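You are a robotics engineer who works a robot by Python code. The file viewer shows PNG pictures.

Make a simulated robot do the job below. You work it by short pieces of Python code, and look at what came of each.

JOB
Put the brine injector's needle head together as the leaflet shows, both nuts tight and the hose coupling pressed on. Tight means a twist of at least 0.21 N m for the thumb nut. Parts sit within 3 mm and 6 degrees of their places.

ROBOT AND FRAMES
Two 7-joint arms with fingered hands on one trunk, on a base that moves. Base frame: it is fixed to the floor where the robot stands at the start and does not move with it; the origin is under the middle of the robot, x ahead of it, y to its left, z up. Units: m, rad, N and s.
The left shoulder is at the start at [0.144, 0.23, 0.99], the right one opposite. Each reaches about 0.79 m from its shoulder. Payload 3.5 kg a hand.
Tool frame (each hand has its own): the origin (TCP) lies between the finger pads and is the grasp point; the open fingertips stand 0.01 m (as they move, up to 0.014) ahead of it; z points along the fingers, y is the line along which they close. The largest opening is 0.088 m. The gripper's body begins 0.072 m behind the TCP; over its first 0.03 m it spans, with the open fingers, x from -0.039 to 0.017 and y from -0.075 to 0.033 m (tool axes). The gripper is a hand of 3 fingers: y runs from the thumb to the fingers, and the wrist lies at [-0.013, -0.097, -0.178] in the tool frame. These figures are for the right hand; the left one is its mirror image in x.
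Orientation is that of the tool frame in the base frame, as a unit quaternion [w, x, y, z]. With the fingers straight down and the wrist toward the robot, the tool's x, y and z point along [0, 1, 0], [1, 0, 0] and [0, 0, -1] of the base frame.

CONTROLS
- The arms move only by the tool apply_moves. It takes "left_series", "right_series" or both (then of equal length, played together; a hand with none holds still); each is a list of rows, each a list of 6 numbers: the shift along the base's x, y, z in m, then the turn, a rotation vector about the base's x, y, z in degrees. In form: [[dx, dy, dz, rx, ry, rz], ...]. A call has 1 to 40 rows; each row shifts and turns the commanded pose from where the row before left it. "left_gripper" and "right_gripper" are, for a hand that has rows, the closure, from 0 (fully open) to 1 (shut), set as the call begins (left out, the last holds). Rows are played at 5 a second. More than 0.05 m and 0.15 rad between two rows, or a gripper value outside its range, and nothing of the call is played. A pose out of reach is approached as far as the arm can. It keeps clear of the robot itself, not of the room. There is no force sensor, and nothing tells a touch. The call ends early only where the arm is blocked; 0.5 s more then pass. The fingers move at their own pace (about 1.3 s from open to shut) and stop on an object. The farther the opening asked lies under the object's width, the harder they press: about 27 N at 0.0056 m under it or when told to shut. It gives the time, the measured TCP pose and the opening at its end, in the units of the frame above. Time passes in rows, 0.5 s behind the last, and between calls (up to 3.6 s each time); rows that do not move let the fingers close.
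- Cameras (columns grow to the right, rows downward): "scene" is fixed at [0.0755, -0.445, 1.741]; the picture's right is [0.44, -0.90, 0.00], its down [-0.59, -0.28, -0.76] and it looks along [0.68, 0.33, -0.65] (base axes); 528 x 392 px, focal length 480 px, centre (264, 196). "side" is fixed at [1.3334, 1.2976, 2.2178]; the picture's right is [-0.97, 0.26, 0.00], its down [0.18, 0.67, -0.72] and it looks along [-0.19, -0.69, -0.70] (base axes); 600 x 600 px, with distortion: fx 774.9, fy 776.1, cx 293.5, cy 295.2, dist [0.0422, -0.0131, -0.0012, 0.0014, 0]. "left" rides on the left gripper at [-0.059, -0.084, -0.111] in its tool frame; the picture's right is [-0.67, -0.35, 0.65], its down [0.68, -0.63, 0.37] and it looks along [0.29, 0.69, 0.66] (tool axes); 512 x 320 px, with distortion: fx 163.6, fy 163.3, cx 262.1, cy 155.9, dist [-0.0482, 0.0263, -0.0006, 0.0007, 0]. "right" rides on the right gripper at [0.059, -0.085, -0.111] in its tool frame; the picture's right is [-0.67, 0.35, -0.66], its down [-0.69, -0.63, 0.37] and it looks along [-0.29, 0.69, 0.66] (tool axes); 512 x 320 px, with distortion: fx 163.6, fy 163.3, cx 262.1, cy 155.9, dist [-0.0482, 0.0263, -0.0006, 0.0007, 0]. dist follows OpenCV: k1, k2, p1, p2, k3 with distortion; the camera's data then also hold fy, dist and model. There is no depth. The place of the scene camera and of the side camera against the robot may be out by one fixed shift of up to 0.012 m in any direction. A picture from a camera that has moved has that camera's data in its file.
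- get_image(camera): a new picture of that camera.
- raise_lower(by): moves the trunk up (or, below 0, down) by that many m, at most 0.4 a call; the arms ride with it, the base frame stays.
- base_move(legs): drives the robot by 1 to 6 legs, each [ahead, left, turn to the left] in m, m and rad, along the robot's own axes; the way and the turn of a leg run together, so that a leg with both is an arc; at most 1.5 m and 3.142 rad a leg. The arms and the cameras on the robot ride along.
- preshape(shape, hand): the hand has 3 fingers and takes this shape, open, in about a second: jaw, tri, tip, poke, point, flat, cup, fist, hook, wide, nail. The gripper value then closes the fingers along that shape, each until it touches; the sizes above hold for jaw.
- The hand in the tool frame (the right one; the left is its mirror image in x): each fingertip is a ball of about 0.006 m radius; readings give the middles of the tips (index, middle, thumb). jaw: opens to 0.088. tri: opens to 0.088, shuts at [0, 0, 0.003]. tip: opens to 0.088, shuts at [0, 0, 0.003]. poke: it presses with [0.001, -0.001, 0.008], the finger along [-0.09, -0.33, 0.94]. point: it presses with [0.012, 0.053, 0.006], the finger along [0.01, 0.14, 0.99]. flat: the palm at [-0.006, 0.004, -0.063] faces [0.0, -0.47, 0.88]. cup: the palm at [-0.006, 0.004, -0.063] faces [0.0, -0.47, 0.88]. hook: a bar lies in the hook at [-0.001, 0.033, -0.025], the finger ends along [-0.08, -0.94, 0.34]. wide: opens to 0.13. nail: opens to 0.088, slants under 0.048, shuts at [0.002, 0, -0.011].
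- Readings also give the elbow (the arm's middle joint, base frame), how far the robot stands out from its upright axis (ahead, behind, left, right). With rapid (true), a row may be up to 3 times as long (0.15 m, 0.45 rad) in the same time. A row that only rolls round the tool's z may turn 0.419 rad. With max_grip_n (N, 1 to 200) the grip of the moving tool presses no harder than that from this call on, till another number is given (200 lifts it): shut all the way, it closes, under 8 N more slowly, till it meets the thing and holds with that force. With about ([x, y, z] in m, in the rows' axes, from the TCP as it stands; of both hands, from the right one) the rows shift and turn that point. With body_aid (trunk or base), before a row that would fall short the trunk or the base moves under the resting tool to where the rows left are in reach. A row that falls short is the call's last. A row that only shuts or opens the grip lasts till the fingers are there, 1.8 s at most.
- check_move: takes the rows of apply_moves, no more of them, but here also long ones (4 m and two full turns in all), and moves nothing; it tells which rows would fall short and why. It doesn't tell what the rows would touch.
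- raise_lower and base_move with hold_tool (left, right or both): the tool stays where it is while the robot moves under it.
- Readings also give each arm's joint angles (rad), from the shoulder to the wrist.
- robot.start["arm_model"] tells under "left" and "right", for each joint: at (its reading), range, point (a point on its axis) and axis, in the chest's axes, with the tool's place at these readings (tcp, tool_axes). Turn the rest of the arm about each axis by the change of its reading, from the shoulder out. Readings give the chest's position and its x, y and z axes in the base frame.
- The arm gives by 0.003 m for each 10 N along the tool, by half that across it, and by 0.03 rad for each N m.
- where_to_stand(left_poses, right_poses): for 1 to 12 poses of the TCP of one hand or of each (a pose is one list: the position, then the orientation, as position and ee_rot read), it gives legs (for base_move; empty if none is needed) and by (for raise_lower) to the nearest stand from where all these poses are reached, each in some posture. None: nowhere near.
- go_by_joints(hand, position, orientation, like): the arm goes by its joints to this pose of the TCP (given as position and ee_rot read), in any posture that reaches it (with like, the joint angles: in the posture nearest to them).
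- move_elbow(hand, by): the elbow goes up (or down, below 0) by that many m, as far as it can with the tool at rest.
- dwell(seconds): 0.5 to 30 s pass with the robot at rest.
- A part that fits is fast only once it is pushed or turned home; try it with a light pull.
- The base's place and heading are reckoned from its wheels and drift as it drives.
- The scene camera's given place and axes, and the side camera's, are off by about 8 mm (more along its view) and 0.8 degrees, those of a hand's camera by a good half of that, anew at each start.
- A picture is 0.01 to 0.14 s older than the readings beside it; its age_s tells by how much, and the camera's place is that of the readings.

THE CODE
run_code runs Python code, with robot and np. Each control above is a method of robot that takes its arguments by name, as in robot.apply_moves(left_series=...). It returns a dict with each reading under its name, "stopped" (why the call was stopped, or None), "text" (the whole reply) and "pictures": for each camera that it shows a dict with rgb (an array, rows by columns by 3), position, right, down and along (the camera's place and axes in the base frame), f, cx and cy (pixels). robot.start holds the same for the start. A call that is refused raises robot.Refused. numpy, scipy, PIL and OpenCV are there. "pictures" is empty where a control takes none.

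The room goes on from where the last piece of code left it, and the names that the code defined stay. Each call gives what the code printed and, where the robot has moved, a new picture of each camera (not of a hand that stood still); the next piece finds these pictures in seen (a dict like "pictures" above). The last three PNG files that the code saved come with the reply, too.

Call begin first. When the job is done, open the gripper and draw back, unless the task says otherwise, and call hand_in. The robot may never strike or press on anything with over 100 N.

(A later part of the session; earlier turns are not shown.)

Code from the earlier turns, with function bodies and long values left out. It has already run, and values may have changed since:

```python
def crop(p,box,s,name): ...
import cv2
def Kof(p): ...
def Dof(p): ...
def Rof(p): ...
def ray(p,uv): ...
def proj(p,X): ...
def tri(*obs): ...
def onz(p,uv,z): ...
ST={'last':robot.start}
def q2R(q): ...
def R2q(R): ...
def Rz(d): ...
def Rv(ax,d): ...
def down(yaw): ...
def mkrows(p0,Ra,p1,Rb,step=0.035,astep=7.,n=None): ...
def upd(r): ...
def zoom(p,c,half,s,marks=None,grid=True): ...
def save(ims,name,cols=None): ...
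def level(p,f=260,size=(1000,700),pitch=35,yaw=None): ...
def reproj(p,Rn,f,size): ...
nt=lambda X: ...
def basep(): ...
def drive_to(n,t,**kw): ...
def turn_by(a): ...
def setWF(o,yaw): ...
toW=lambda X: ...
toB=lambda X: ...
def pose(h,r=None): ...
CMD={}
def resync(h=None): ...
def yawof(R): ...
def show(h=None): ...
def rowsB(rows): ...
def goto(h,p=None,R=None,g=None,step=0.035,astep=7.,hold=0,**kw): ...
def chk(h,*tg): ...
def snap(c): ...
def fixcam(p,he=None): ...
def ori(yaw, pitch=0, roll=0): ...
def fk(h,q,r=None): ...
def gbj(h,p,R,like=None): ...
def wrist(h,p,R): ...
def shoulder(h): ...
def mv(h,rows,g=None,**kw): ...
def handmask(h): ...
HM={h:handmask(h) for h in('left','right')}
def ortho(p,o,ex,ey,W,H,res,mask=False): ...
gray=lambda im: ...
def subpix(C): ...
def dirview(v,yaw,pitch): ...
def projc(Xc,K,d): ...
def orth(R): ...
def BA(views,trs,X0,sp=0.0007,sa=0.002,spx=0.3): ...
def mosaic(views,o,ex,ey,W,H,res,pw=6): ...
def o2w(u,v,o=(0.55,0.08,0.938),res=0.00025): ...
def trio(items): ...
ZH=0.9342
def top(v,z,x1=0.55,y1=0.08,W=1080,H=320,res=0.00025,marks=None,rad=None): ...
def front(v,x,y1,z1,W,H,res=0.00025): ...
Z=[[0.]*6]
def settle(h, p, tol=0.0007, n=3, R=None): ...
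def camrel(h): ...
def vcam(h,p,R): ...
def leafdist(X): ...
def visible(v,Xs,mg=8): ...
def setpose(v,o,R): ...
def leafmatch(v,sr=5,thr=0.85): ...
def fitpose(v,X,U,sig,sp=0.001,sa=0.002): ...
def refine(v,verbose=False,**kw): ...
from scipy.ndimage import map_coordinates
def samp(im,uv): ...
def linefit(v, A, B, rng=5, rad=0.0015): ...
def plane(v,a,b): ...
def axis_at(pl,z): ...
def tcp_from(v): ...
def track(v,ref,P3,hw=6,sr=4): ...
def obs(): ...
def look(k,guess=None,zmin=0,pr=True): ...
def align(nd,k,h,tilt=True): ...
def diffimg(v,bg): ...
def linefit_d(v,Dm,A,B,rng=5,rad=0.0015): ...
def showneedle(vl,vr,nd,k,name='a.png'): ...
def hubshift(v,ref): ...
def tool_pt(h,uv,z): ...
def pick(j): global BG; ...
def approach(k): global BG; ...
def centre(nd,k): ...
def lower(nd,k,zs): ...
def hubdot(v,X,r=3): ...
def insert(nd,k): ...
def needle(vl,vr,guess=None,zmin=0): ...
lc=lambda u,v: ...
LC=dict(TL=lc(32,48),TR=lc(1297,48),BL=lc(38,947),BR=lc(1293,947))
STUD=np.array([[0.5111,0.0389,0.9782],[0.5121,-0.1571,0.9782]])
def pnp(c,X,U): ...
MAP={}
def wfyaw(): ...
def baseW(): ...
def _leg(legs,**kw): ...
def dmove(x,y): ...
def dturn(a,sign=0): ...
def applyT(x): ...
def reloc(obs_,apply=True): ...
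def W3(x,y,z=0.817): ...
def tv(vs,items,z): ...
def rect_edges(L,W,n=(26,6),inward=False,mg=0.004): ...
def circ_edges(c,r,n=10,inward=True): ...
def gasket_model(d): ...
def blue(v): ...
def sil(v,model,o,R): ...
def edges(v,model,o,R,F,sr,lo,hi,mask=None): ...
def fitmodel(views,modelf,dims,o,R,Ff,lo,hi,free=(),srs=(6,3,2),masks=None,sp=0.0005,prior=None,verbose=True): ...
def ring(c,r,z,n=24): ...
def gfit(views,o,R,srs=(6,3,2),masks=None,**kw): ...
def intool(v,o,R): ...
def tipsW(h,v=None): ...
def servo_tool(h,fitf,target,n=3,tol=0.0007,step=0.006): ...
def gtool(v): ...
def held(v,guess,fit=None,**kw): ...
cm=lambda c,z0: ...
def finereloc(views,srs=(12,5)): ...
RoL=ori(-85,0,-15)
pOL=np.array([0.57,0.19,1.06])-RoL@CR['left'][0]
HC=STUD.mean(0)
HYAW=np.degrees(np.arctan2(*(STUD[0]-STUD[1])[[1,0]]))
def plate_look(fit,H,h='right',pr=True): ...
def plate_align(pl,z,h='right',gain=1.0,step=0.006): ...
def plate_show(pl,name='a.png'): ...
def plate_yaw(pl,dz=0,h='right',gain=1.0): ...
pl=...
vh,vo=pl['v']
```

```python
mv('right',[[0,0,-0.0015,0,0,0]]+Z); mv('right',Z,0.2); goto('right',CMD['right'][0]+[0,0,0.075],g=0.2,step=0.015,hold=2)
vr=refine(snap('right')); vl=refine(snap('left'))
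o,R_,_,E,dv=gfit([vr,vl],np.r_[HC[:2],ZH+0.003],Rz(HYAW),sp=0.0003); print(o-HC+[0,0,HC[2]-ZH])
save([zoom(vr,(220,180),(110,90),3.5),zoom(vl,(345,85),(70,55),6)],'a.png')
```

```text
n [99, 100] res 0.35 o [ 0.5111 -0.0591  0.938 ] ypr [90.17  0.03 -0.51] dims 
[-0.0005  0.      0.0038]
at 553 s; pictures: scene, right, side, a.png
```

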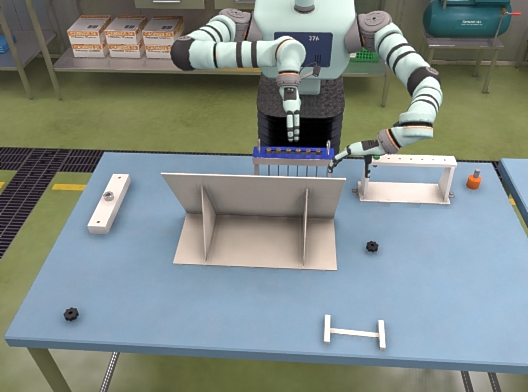

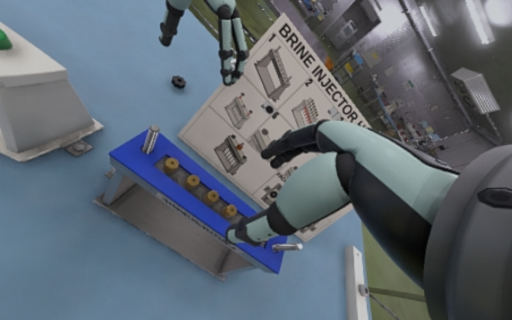

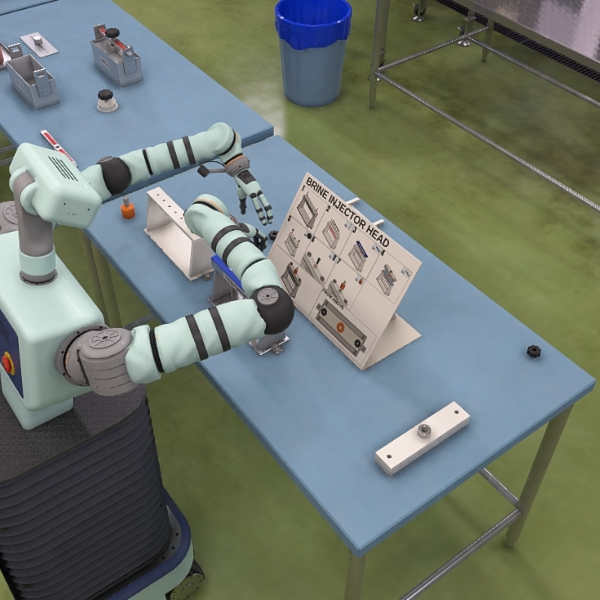

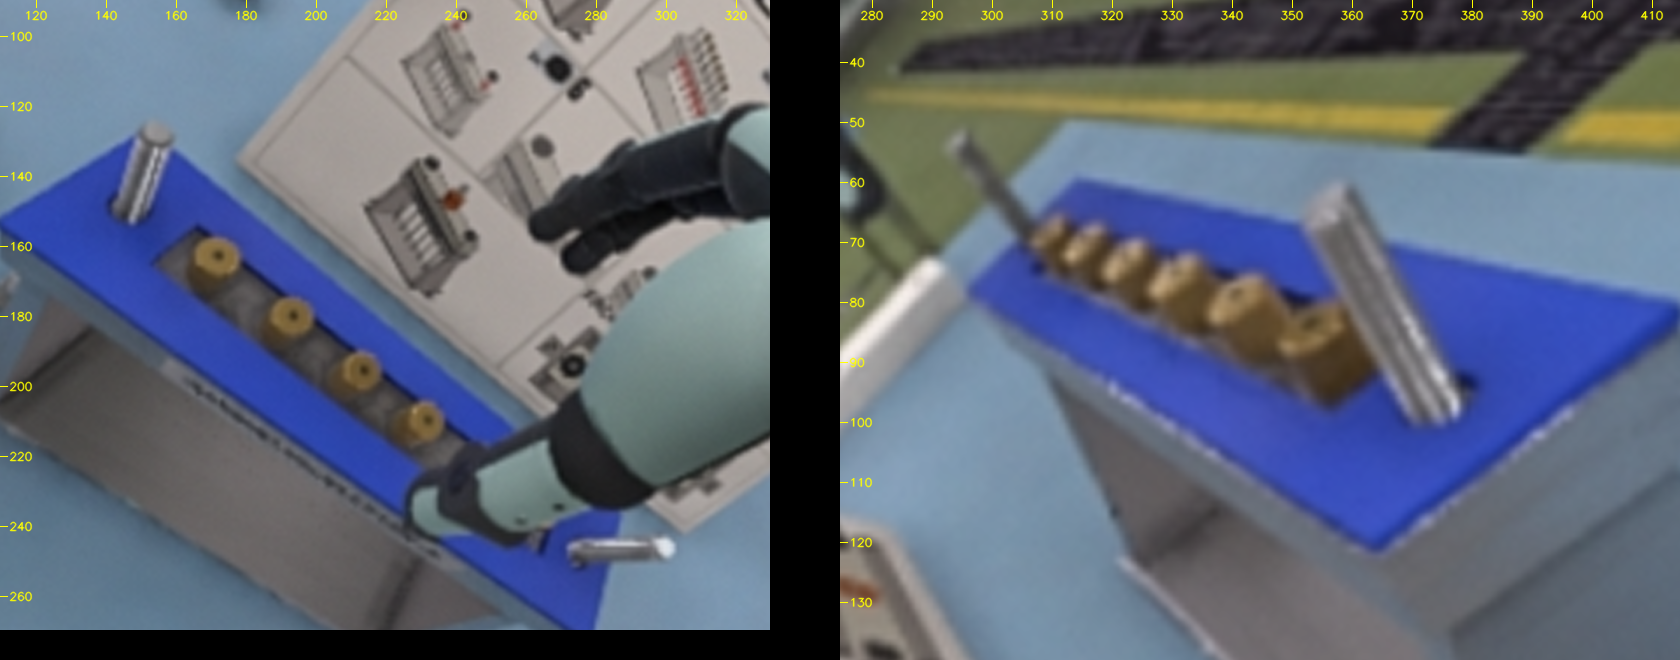

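```python
goto('right',[0.48,-0.10,1.08],down(0),g=0); goto('right',[0.46,-0.26,1.13],down(0))
goto('left',pOL+[0,0.0,0.10],RoL); goto('left',[0.46,0.18,1.13],down(0)); show()
dmove(-0.2,-0.04); dmove(-0.2,-1.22); dturn(0); dmove(0.78,-1.22); dturn(90)
L,Rr=snap('left'),snap('right')
pp=np.array([LC['TR'],LC['BR'],MAP['nut2'],MAP['inlet'],MAP['tabFL'],MAP['leafbaseR'],STUD[1]])
save([zoom(L,(256,160),(256,160),2.8,proj(L,pp)),zoom(Rr,(256,160),(256,160),2.8,proj(Rr,pp))],'a.png',1)
```

```text
left p [0.4605 0.179  1.1281] err mm [ 0.5 -1.  -1.9] z [ 0.0052  0.003  -1.    ] yaw -0.23 w 0.0871 q [ 1.86  1.5  -1.06  2.17  2.09 -1.81  1.7 ] elb [0.23 0.44 1.24]
right p [ 0.4619 -0.2613  1.1291] err mm [ 1.9 -1.3 -0.9] z [-0.0025 -0.0037 -1.    ] yaw -0.33 w 0.0831 q [ 1.74  1.47 -0.92  2.15  2.11 -1.9   1.73] elb [ 0.24 -0.52  1.22]
base [-0.209 -0.038 -0.089]
base [-0.183 -1.231  1.802]
base [-0.182 -1.232  0.025]
base [ 0.801 -1.214  0.828]
base [ 0.794 -1.217 90.725]
at 579 s; pictures: scene, right, left, side, a.png
```

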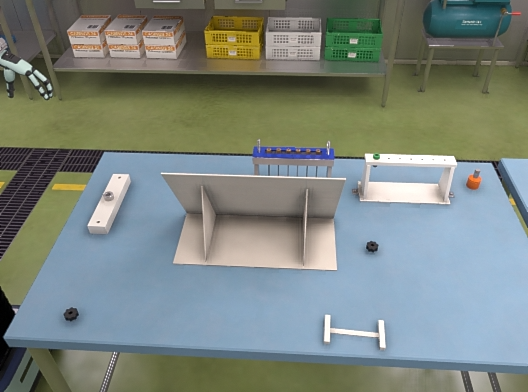

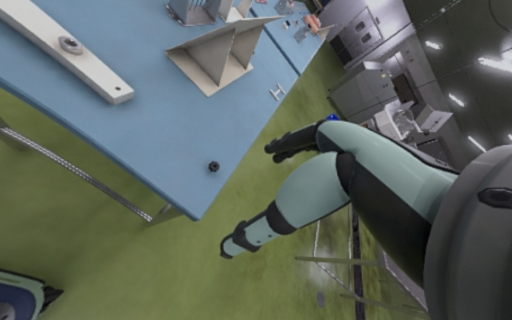

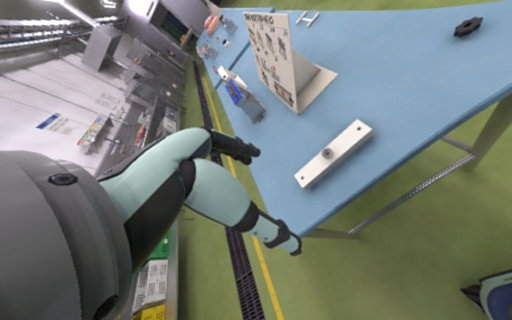

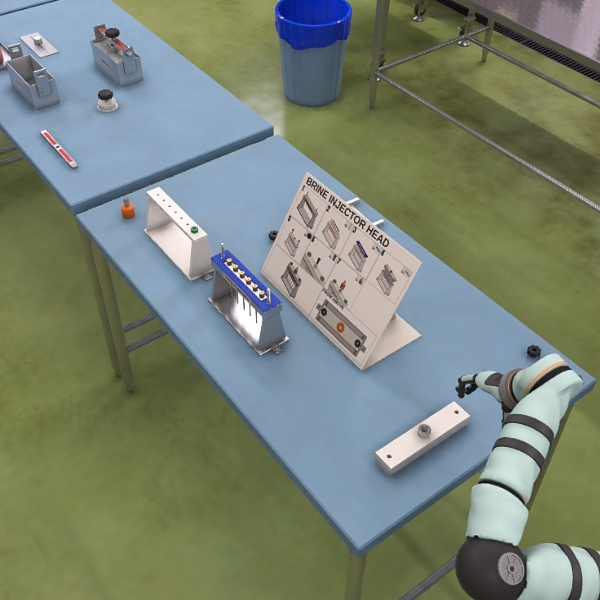

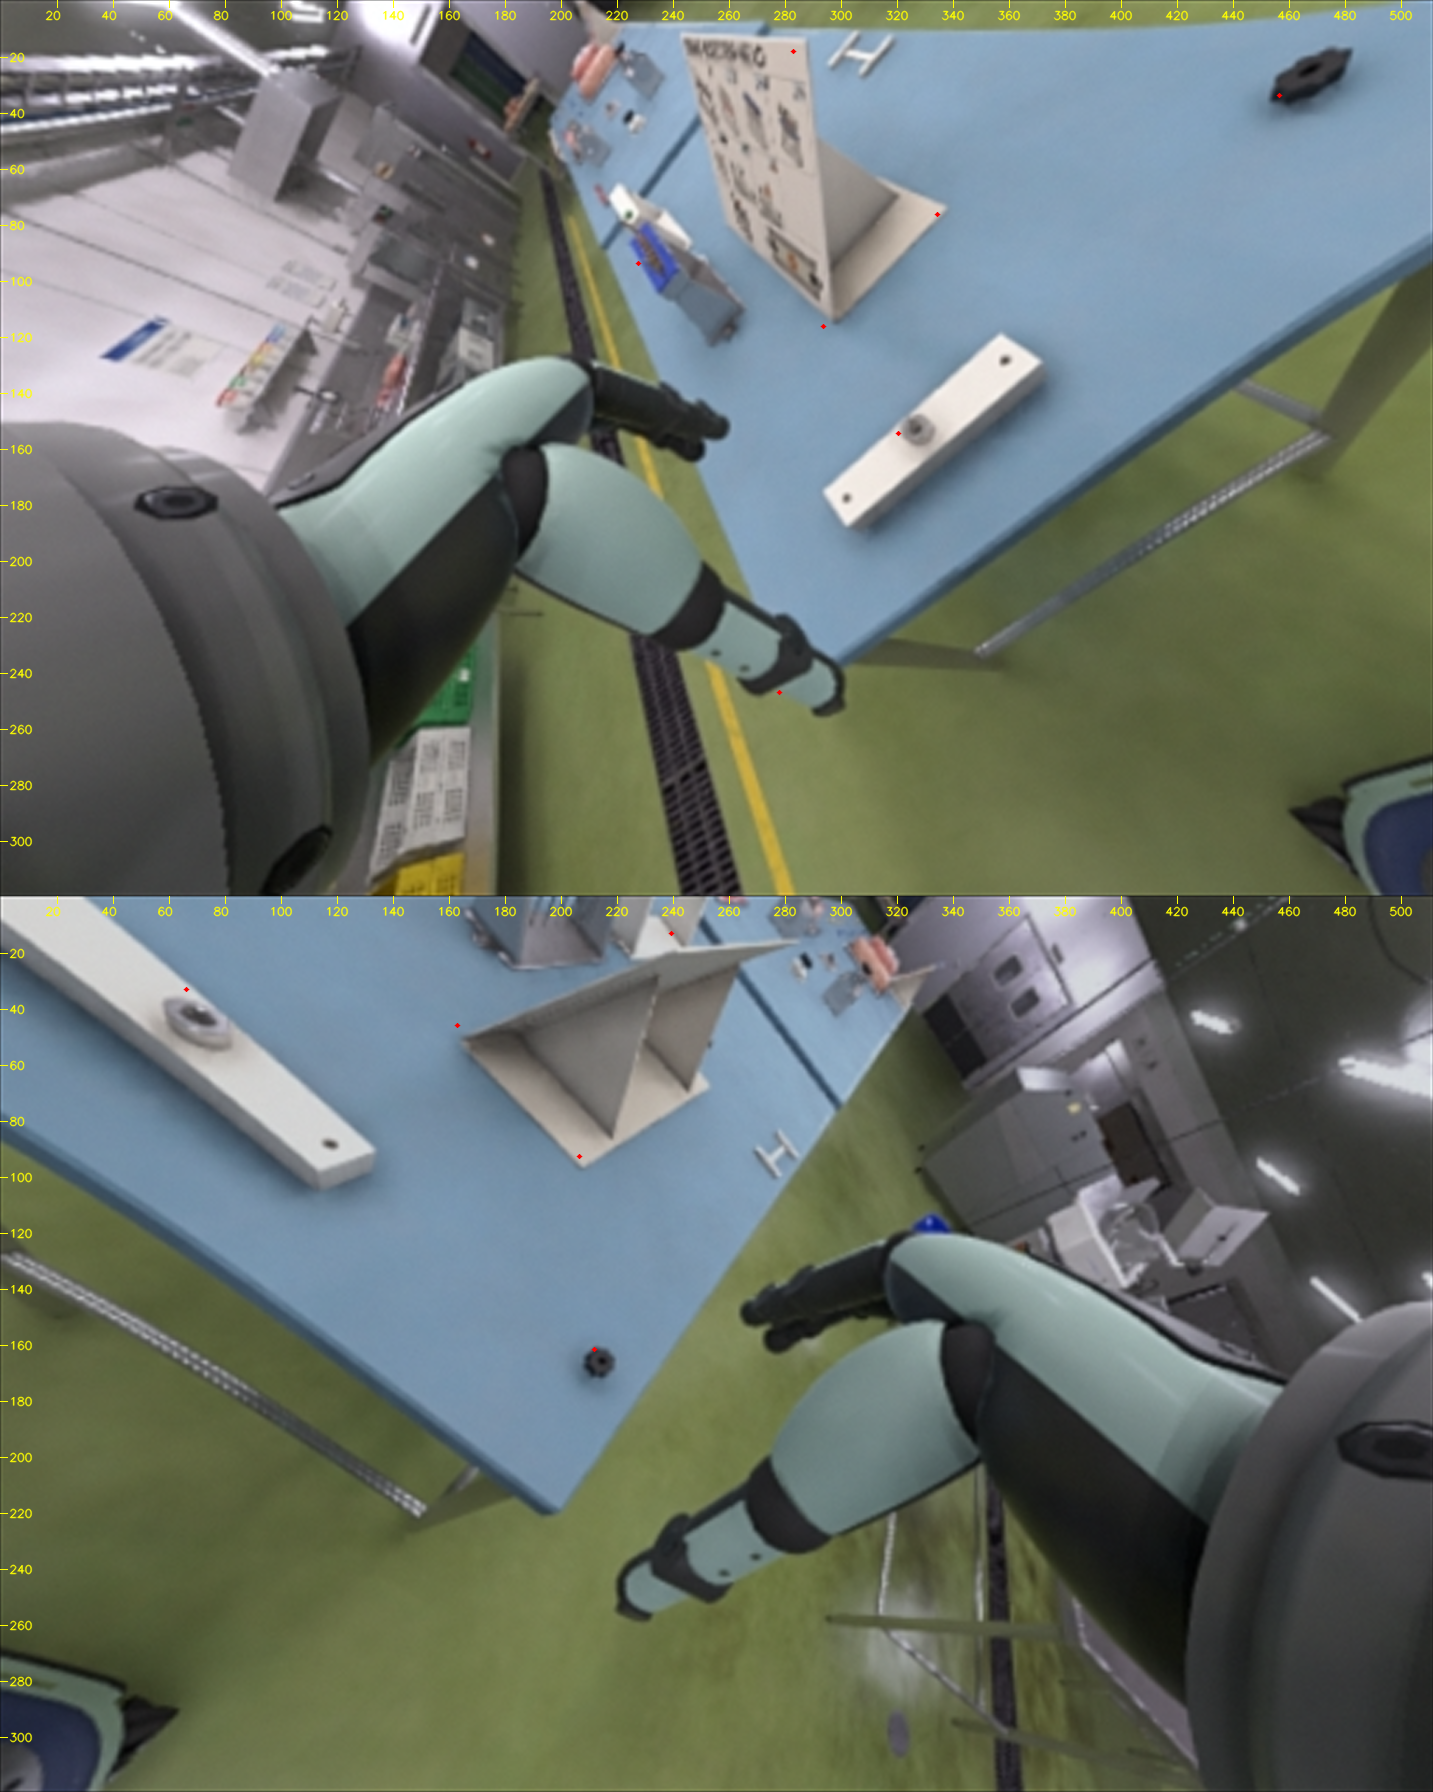

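```python
reloc([(L,LC['TR'],(287.5,13.5)),(L,LC['BR'],(297.5,113.5)),(L,MAP['leafbaseR'],(337.7,73.5)),(L,MAP['inlet'],(326.7,152.3)),(L,MAP['nut2'],(467.5,26.5)),(Rr,MAP['nut2'],(213.3,166)),(Rr,MAP['leafbaseR'],(208,96)),(Rr,MAP['inlet'],(70.5,42.5)),(Rr,MAP['leafbaseL'],(252.7,67))]); print(baseW())
cA,e=tri((L,(358.5,128.3)),(Rr,(117.7,88))); print(cA,e); cB=onz(L,(302,177.3),cA[2]); print(cB,np.linalg.norm(cA-cB))
dturn(90); dmove(0.80,-1.08)
cyaw=np.degrees(np.arctan2(*(cA-cB)[[1,0]])); print(cyaw); co=(cA+cB)/2
KV=[]
for p,o in [([co[0]-0.06,co[1],0.98],(90,0,0)),([co[0],co[1],0.91],(90+cyaw,0,0)),([co[0]-0.03,co[1]+0.05,0.92],(60,0,0)),([co[0]+0.04,co[1]+0.07,0.95],(80,0,0)),([co[0]-0.02,co[1]-0.03,0.91],(90,0,0))]:
    R=ori(*o); t=chk('left',(p,R))
    if not t.startswith('every row'): print(p,t[:200]); continue
    goto('left',p,R,hold=2); KV.append(snap('left')); show('left')
save([ortho(v,[co[0]-0.135,co[1]+0.05,cA[2]],[1,0,0],[0,-1,0],900,330,0.0003) for v in KV],'a.png',2)
```

```text
reloc [-0.0234  0.0061 -0.7097] rms 0.69 max 1.81
[ 0.7708 -1.2112 90.015 ]
[ 0.7099 -0.5876  0.8274] [0.0013, 0.0013]
[ 0.5134 -0.5841  0.8274] 0.19653856037089337
base [ 0.771 -1.211 89.9  ]
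base [ 0.803 -1.077 90.416]
-1.016533483370307
left p [ 0.5505 -0.5882  0.9826] err mm [-1.1 -2.4  2.6] z [-0.0014  0.0024 -1.    ] yaw 90.16 w 0.0871 q [ 1.44  1.52 -1.12  2.24  1.55 -1.44  1.6 ] elb [ 0.3  -0.86  1.18]
left p [ 0.6111 -0.5855  0.911 ] err mm [-0.6  0.3  1. ] z [-0.0044 -0.0009 -1.    ] yaw 89.07 w 0.0871 q [ 1.36  1.26 -1.21  2.23  1.32 -1.53  1.83] elb [ 0.34 -0.8   1.13]
left p [ 0.5803 -0.5363  0.9196] err mm [-1.3 -0.5 -0.4] z [-0.0017  0.001  -1.    ] yaw 60.00 w 0.0871 q [ 1.3   1.35 -1.12  1.94  1.56 -1.02  0.75] elb [ 0.32 -0.82  1.13]
left p [ 0.6502 -0.5161  0.9505] err mm [-1.5 -0.3  0.5] z [ 0.0007  0.0019 -1.    ] yaw 80.17 w 0.0871 q [ 1.52  1.12 -1.22  1.92  1.45 -1.4   1.48] elb [ 0.37 -0.76  1.14]
left p [ 0.5904 -0.6154  0.9119] err mm [-1.3  0.4  1.9] z [ 0.0014 -0.0025 -1.    ] yaw 89.91 w 0.0871 q [ 1.36  1.38 -1.26  2.35  1.3  -1.48  1.87] elb [ 0.32 -0.83  1.14]
at 589 s; pictures: scene, right, left, side, a.png
```

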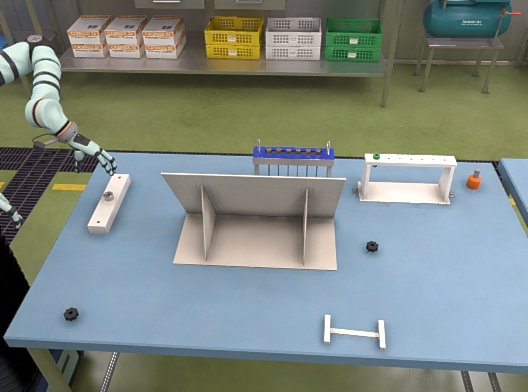

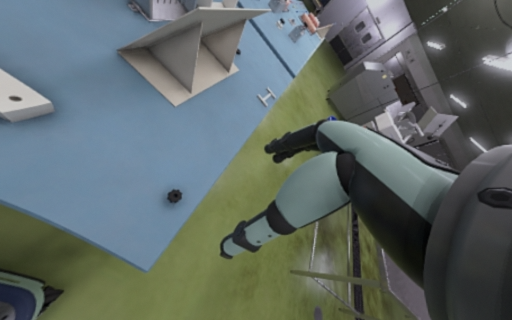

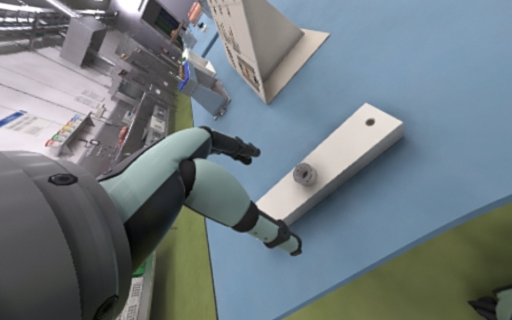

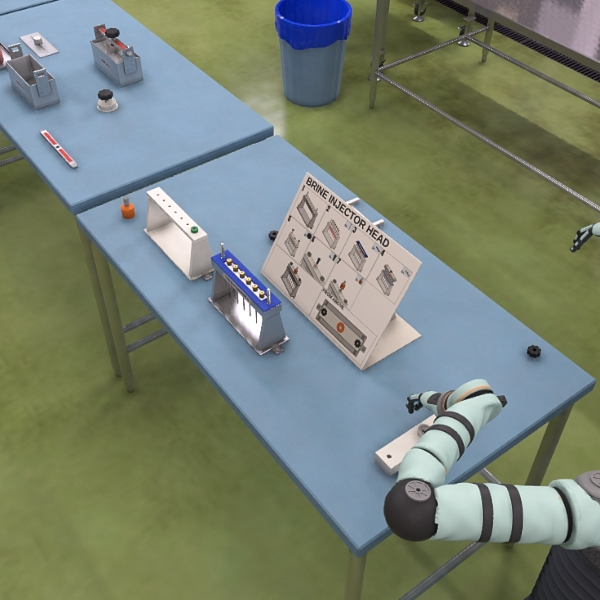

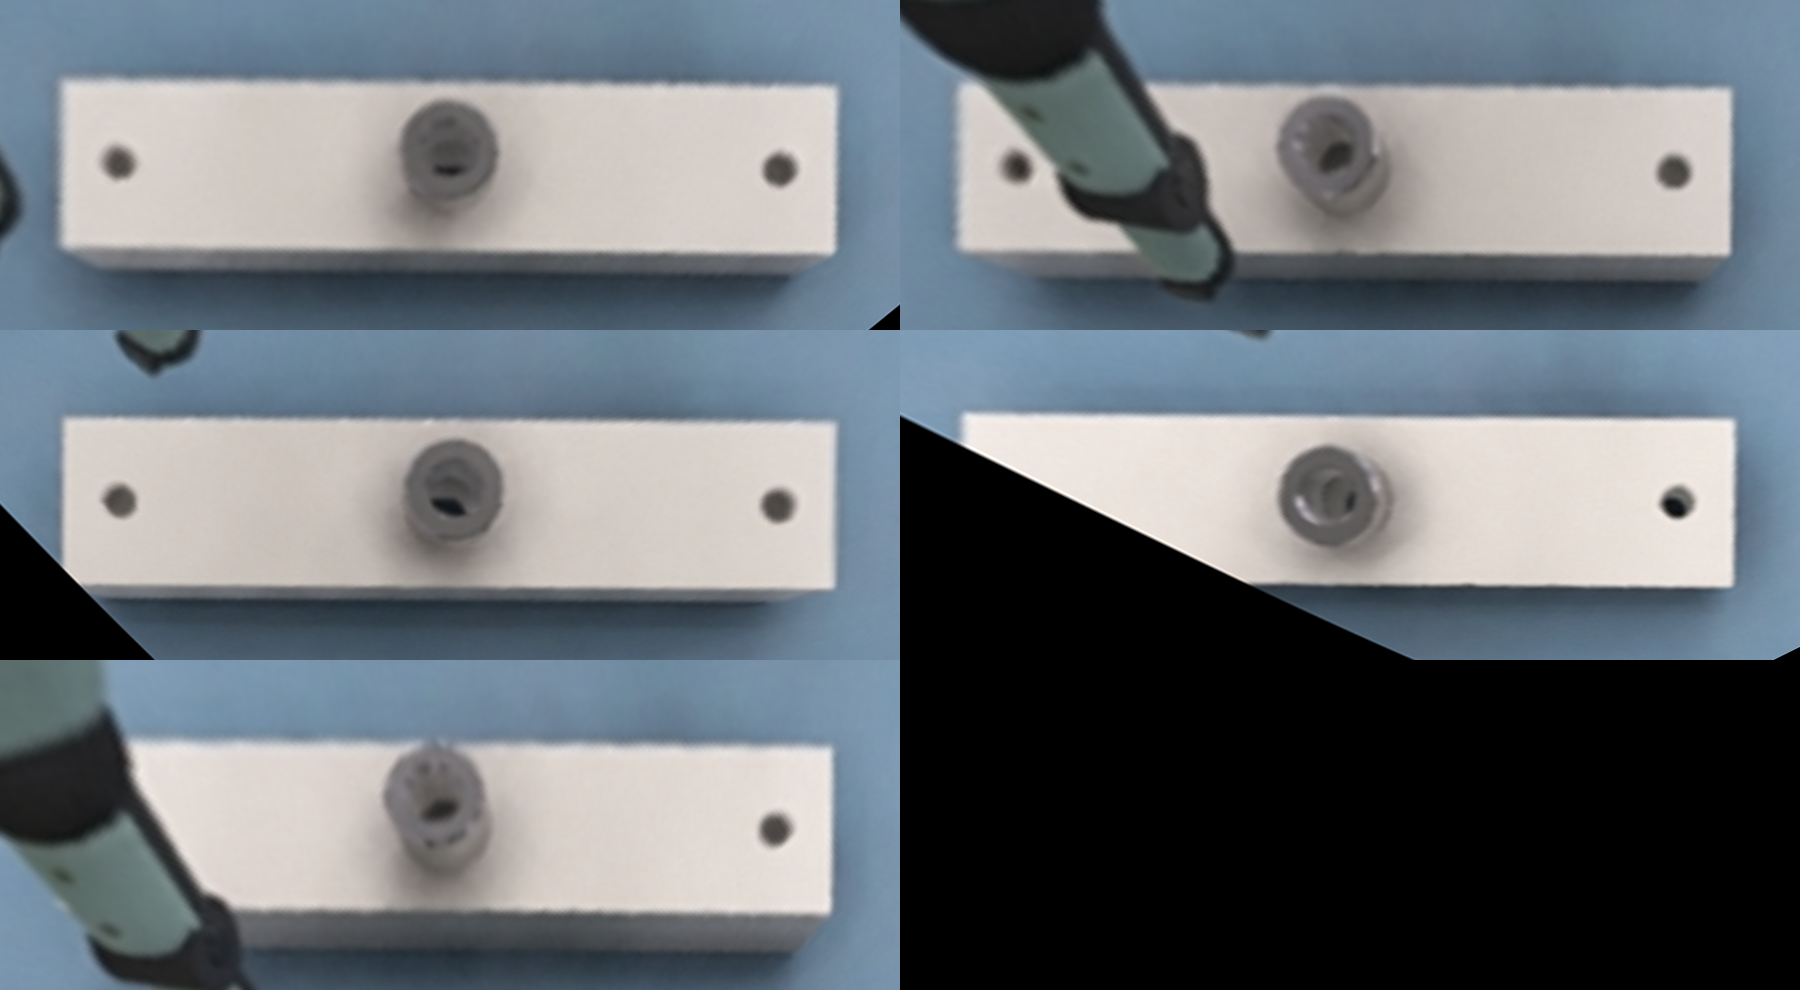

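```python
def cover_model(d):
    L,W,hr=d; parts=[rect_edges(L,W,(30,9)),circ_edges([0.098,0,0],hr,12),circ_edges([-0.098,0,0],hr,12)]
    return np.concatenate([p for p,_ in parts]),np.concatenate([n for _,n in parts]),0.0
def red(v): I=v['rgb'].astype(np.float32); return I[...,0]
_edges=edges
def edges(v,model,o,R,F,sr,lo,hi,mask=None):
    if lo is not None: return _edges(v,model,o,R,F,sr,lo,hi,mask)
    P=model[0]; u=proj(v,o+np.c_[np.r_[np.linspace(-0.085,-0.03,10),np.linspace(0.03,0.085,10)],np.zeros((20,2))]@R.T); u=u[(u[:,0]>0)&(u[:,0]<511)&(u[:,1]>0)&(u[:,1]<319)]
    top_=np.percentile(map_coordinates(F,[u[:,1],u[:,0]],order=1),70); return _edges(v,model,o,R,F,sr,top_*0.80,top_*0.82,mask)
KD=[0.230,0.05,0.005]
ko,kR,KD,E,dv=fitmodel(KV,cover_model,KD,co,Rz(cyaw),red,None,None,free=(0,1,2),masks=[HM['left']]*len(KV),sp=0.0008)
def kfit(views,o,R,srs=(6,3,2),masks=None,**kw): return fitmodel(views,cover_model,KD,o,R,red,None,None,srs=srs,masks=masks,**kw)
oo=lambda u,v:np.array([co[0]-0.135+u*0.0003,co[1]+0.05-v*0.0003,cA[2]])
print('inlet top',*tri(*[(KV[k],proj(KV[k],oo(u,v))) for k,u,v in [(0,449,149),(1,426,145),(2,453,489-330),(3,429,496-330),(4,435,795-660)]]))
print('bottom corner',*tri(*[(KV[k],proj(KV[k],oo(u,v))) for k,u,v in [(0,795,275),(1,796,282),(4,790,951-660),(2,768,601-330)]]))
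N2=MAP['nut2']; NV=[]
for p,o in [([N2[0]+0.03,N2[1],0.95],(90,0,0)),([N2[0],N2[1],0.87],(90,0,0)),([N2[0],N2[1],0.87],(135,0,0)),([N2[0]+0.04,N2[1]-0.02,0.86],(90,0,0)),([N2[0]+0.03,N2[1]+0.04,0.87],(100,0,0))]:
    R=ori(*o); t=chk('right',(p,R))
    if not t.startswith('every row'): print(p,t[:200]); continue
    goto('right',p,R,hold=2); NV.append(snap('right')); show('right')
save([zoom(v,proj(v,N2),28,7,proj(v,N2)) for v in NV],'a.png',3)
```

```text
n [99, 70, 97, 66, 64] res 0.10 o [ 0.6111 -0.5872  0.8293] ypr [-0.4   0.05 -0.18] dims [229.935   49.9451   4.6893]
inlet top [ 0.6111 -0.5873  0.8447] [0.0009, 0.0007, 0.001, 0.0009, 0.0002]
bottom corner [ 0.7217 -0.6142  0.8038] [0.0025, 0.0009, 0.0005, 0.0012]
right p [ 1.0303 -0.5592  0.9493] err mm [-1.5 -0.4 -0.7] z [ 0.0053 -0.0035 -1.    ] yaw 90.16 w 0.0828 q [ 1.28  1.34 -1.01  2.14  1.45 -1.53  1.63] elb [ 1.29 -0.82  1.13]
right p [ 1.0005 -0.5587  0.8685] err mm [-1.3  0.1 -1.5] z [-0.0053  0.0035 -1.    ] yaw 90.16 w 0.0828 q [ 1.15  1.17 -1.09  2.1   1.19 -1.5   1.73] elb [ 1.27 -0.8   1.08]
right p [ 1.0011 -0.5582  0.8693] err mm [-0.6  0.6 -0.7] z [-0.004  -0.0005 -1.    ] yaw 134.94 w 0.0828 q [ 1.12  1.28 -1.05  1.93  1.58 -0.93  0.42] elb [ 1.28 -0.82  1.09]
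right p [ 1.0417 -0.5787  0.8604] err mm [-0.   0.2  0.4] z [-0.0042  0.0073 -1.    ] yaw 90.16 w 0.0828 q [ 1.04  1.31 -1.04  2.17  1.13 -1.39  1.66] elb [ 1.29 -0.83  1.08]
right p [ 1.0314 -0.5189  0.8683] err mm [-0.3 -0.1 -1.7] z [-0.0032  0.0046 -1.    ] yaw 100.13 w 0.0828 q [ 1.12  1.21 -1.03  1.92  1.24 -1.22  1.26] elb [ 1.27 -0.81  1.08]
at 598 s; pictures: scene, right, side, a.png
```

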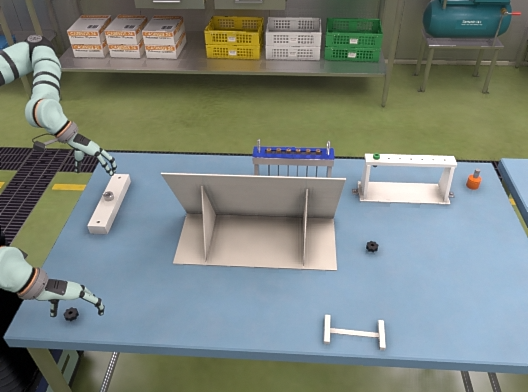

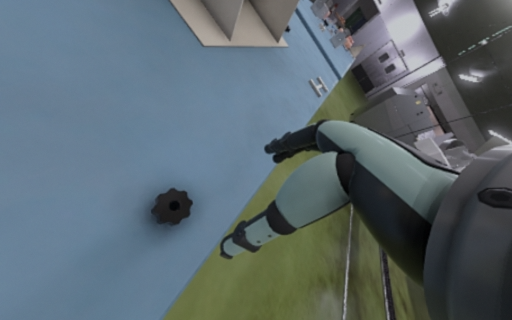

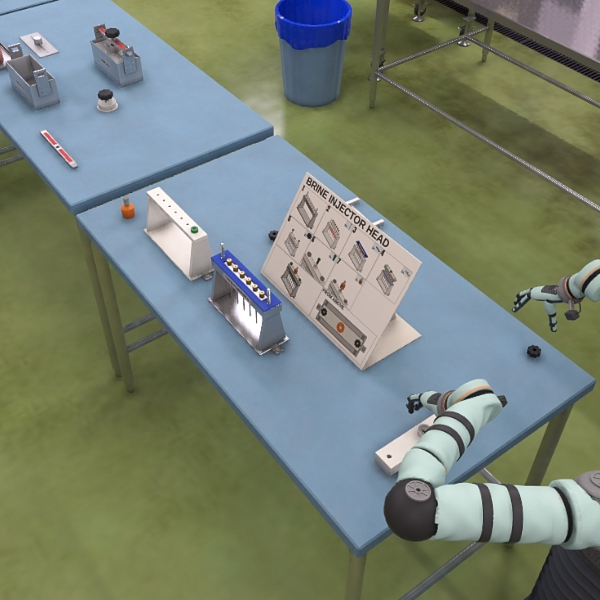

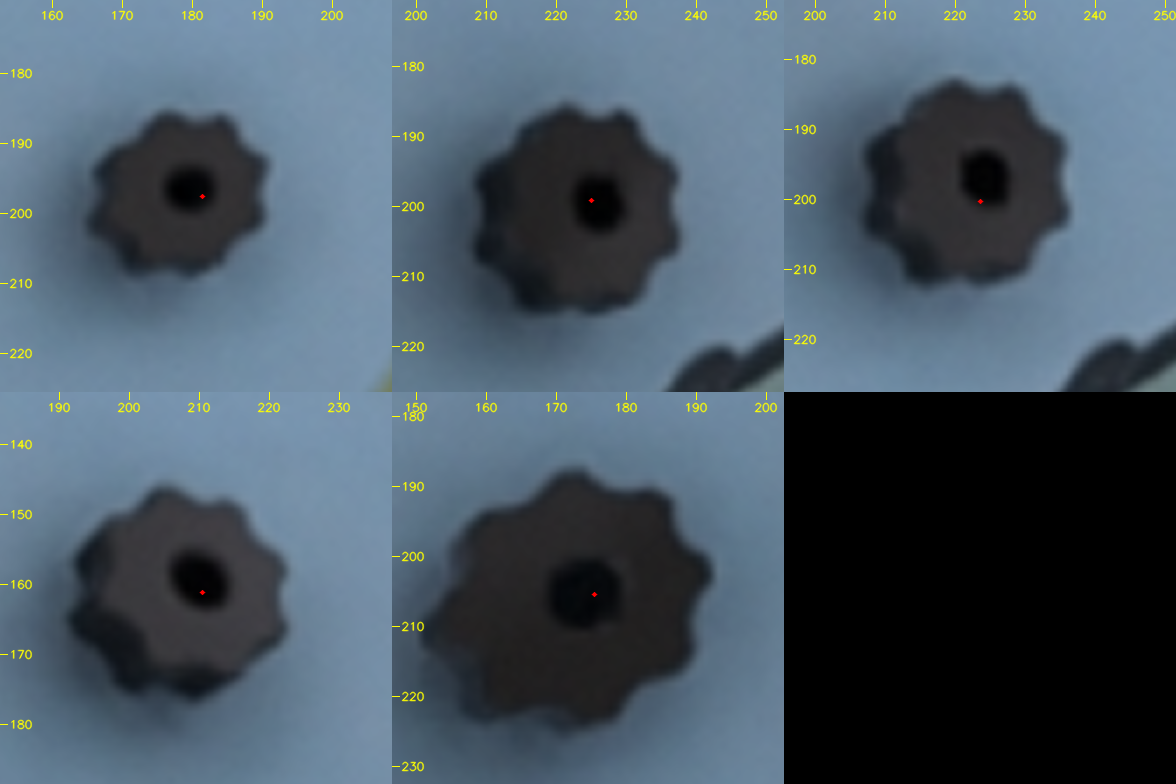

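```python
N2t,e=tri(*zip(NV,[(179.6,196.5),(226,199.6),(224.3,197),(210,159.4),(174,205.3)])); print(N2t,e)
def topc(v,c,half=0.03,res=0.00015,z=None,rad=None):
    n=int(2*half/res); return top(v,c[2] if z is None else z,x1=c[0]+half,y1=c[1]+half,W=n,H=n,res=res,marks=[c],rad=rad)
save([topc(v,N2t,rad=0.016) for v in NV],'a.png',3)
def lobes(v,c,r=0.0145):
    a=np.arange(96)*2*np.pi/96; u=proj(v,np.c_[c[0]+r*np.cos(a),c[1]+r*np.sin(a),np.full(96,c[2])]); g=map_coordinates(gray(v['rgb']),[u[:,1],u[:,0]],order=1)
    away=np.cos(a-np.arctan2(*(c-v['position'])[[1,0]]))>0.0; g=g-g[away].mean()
    zc=(-g*np.exp(8j*a))[away].mean(); return np.degrees(np.angle(zc))/8%45,abs(zc)
print([np.round(lobes(v,N2t),1) for v in NV])
```

```text
[ 0.9995 -0.5623  0.818 ] [0.0014, 0.0008, 0.0003, 0.0005, 0.0009]
[array([17. , 11.1]), array([11.3, 14. ]), array([13.3, 14.2]), array([12.2,  8.9]), array([ 8.8, 13.7])]
at 598 s; pictures: a.png
```

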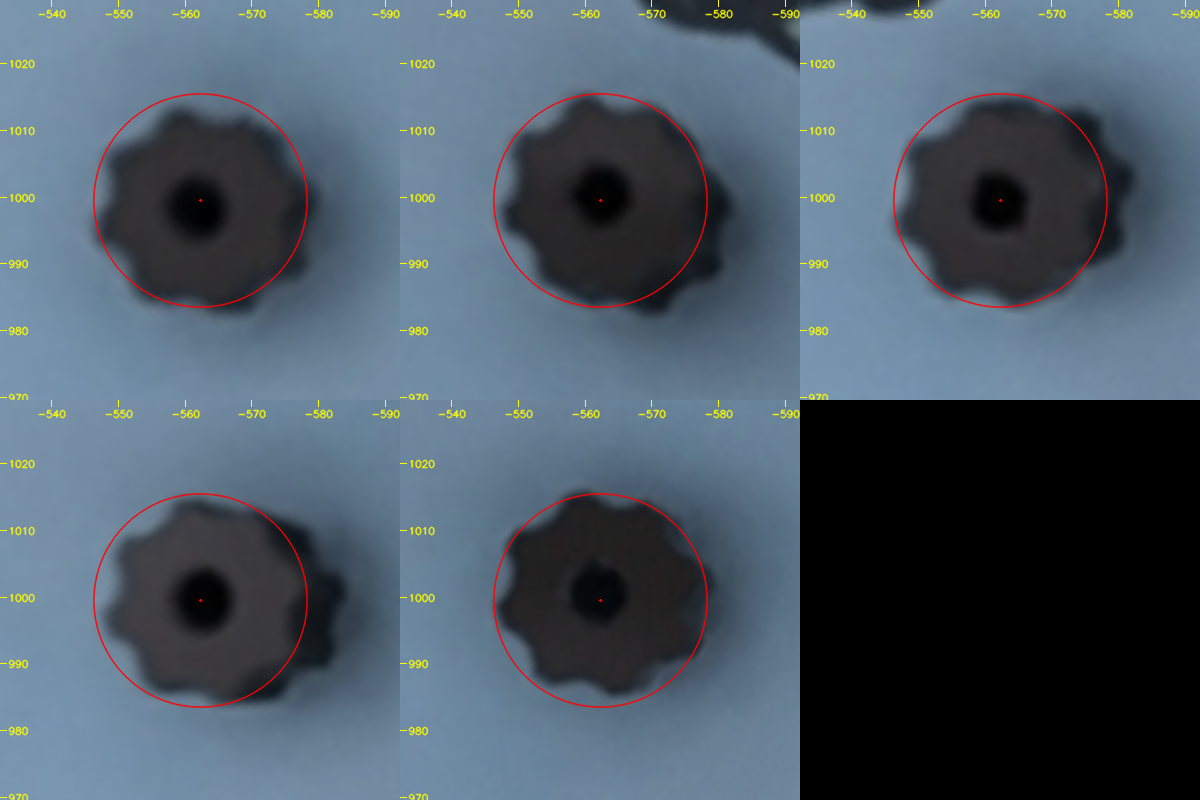

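```python
def holedot(v,X,r=7):
    u=proj(v,X); a,b=int(round(u[0])),int(round(u[1])); R_=r+8; g=cv2.GaussianBlur(gray(v['rgb']),(0,0),0.7)[b-R_:b+R_+1,a-R_:a+R_+1]
    s=cv2.GaussianBlur(g,(0,0),2.0); yy,xx=np.mgrid[-R_:R_+1,-R_:R_+1]; s[np.hypot(xx,yy)>r]=1e3; j=np.unravel_index(np.argmin(s),s.shape)
    d=np.hypot(xx-xx[j],yy-yy[j]); face=np.median(g[(d>6.5)&(d<9)]); lo=g[j]; w=np.clip((face*0.7+lo*0.3-g)/(0.4*(face-lo)+1e-6),0,1)*(d<7.5)
    n,lab=cv2.connectedComponents((w>0).astype(np.uint8)); w=w*(lab==lab[j])
    return np.array([a+(w*xx).sum()/w.sum(),b+(w*yy).sum()/w.sum()])
def nuttool(v,Xt):
    h=v['cam']; zt=(v['tcp'][0][2]+tcp_from(v)[0][2])/2; u=holedot(v,Xt); v['u']=u; return tool_pt(h,u,zt-Xt[2]),None
goto('right',np.r_[N2t[:2],0.86],down(102),g=0.45,hold=1); goto('right',np.r_[N2t[:2],0.826],step=0.012,hold=1)
va,t,_=servo_tool('right',lambda v:nuttool(v,N2t),[0,0.0005,-0.0022]); show('right')
save([zoom(va,(262,188),40,8,va['u'])],'a.png')
```

```text
in tool [ 1.1 -0.6  9.2]
LOW ELBOW [ 1.2683 -0.8096  1.049 ]
in tool [ 1.9 -0.  -2.5]
LOW ELBOW [ 1.2702 -0.8131  1.0483]
in tool [-0.4  0.9 -2.8]
right p [ 0.997  -0.5642  0.8158] err mm [-0.5 -0.   1. ] z [-0.0033  0.0046 -1.    ] yaw 101.98 w 0.0494 q [ 1.03  1.15 -1.1   2.04  1.02 -1.24  1.44] elb [ 1.27 -0.81  1.05]
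at 601 s; pictures: scene, right, side, a.png
```

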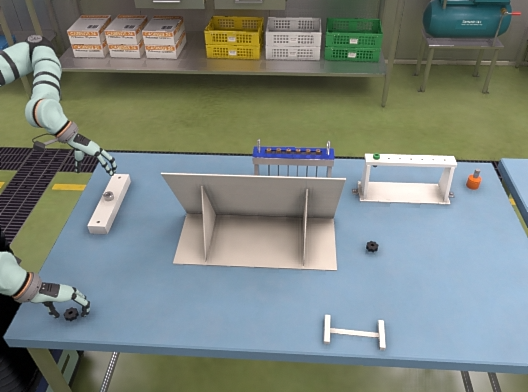

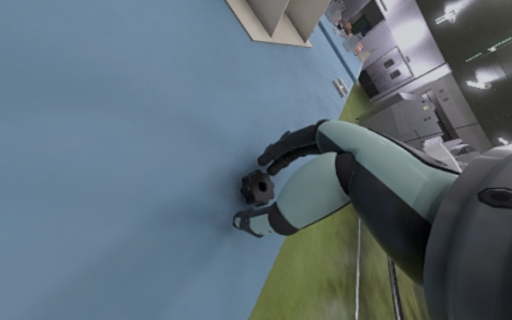

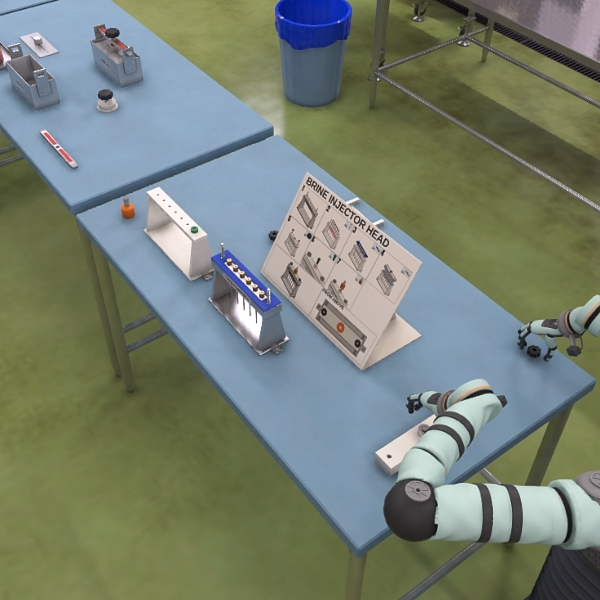

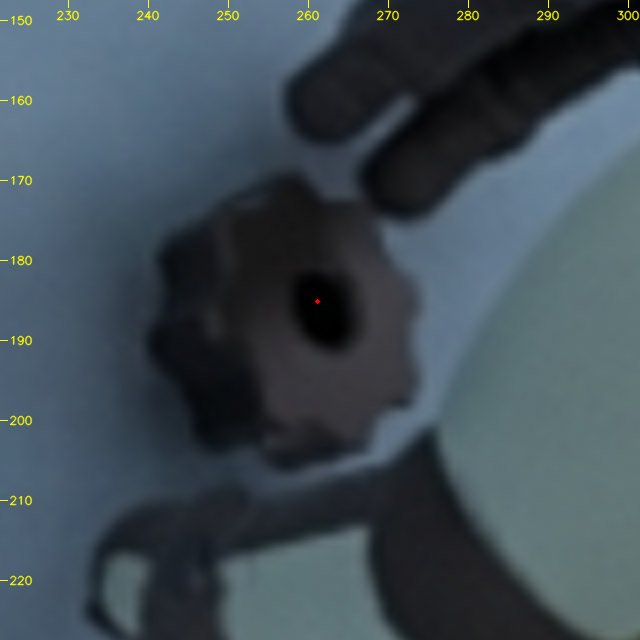

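```python
print(tool_pt('right',(262,186.3),-0.0025))
mv('right',Z,1.0,max_grip_n=10); r=mv('right',Z*3); print(r['right_width'],r['right_fingertips']); vb=snap('right')
goto('right',CMD['right'][0]+[0,0,0.02],step=0.005,hold=1); vc=snap('right')
goto('right',CMD['right'][0]+[0,-0.02,0.15],down(90),step=0.02); vd=snap('right'); print(ST['last']['right_width'])
save([zoom(v,(262,188),32,8) for v in (vb,vc,vd)],'a.png')
goto('left',[ko[0],ko[1],0.88],down(89.6),g=0.15,hold=1)
def ktool(v):
    o1,R1,_,E,_=kfit([v],ko,kR,sp=1e-5,verbose=False); return intool(v,o1,R1)
v,t,Rt=servo_tool('left',ktool,[0,0,0.03],n=1,step=0.015); print(Rt)
v,t,Rt=servo_tool('left',ktool,[0,0,-0.007],step=0.01); print(Rt); show('left')
save([zoom(v,(262,188),(130,100),3.5)],'b.png')
```

```text
[-0.0017  0.0009 -0.0025]
LOW ELBOW [ 1.2702 -0.8131  1.0483]
LOW ELBOW [ 1.2702 -0.8131  1.0483]
0.0228 [[0.0065, 0.0165, 0.0043], [-0.0068, 0.017, 0.0042], [0.0003, -0.0205, 0.0024]]
0.0225
in tool [-3.   0.3 52.3]
in tool [-0.   0.  29.8]
[[-1.     -0.005  -0.0008]
 [-0.005   1.      0.0021]
 [ 0.0008  0.0022 -1.    ]]
in tool [-0.1  0.  29.9]
in tool [-0.5  1.3 -7.9]
in tool [ 0.2  0.4 -7. ]
[[-1.     -0.0034 -0.0023]
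 [-0.0034  1.      0.0006]
 [ 0.0023  0.0006 -1.    ]]
left p [ 0.6119 -0.5871  0.823 ] err mm [-2.6 -1.1  1.5] z [-0.0005 -0.0019 -1.    ] yaw 89.91 w 0.0774 q [ 1.23  1.17 -1.34  2.15  1.02 -1.42  1.9 ] elb [ 0.34 -0.8   1.08]
at 611 s; pictures: scene, right, left, side, a.png, b.png
```

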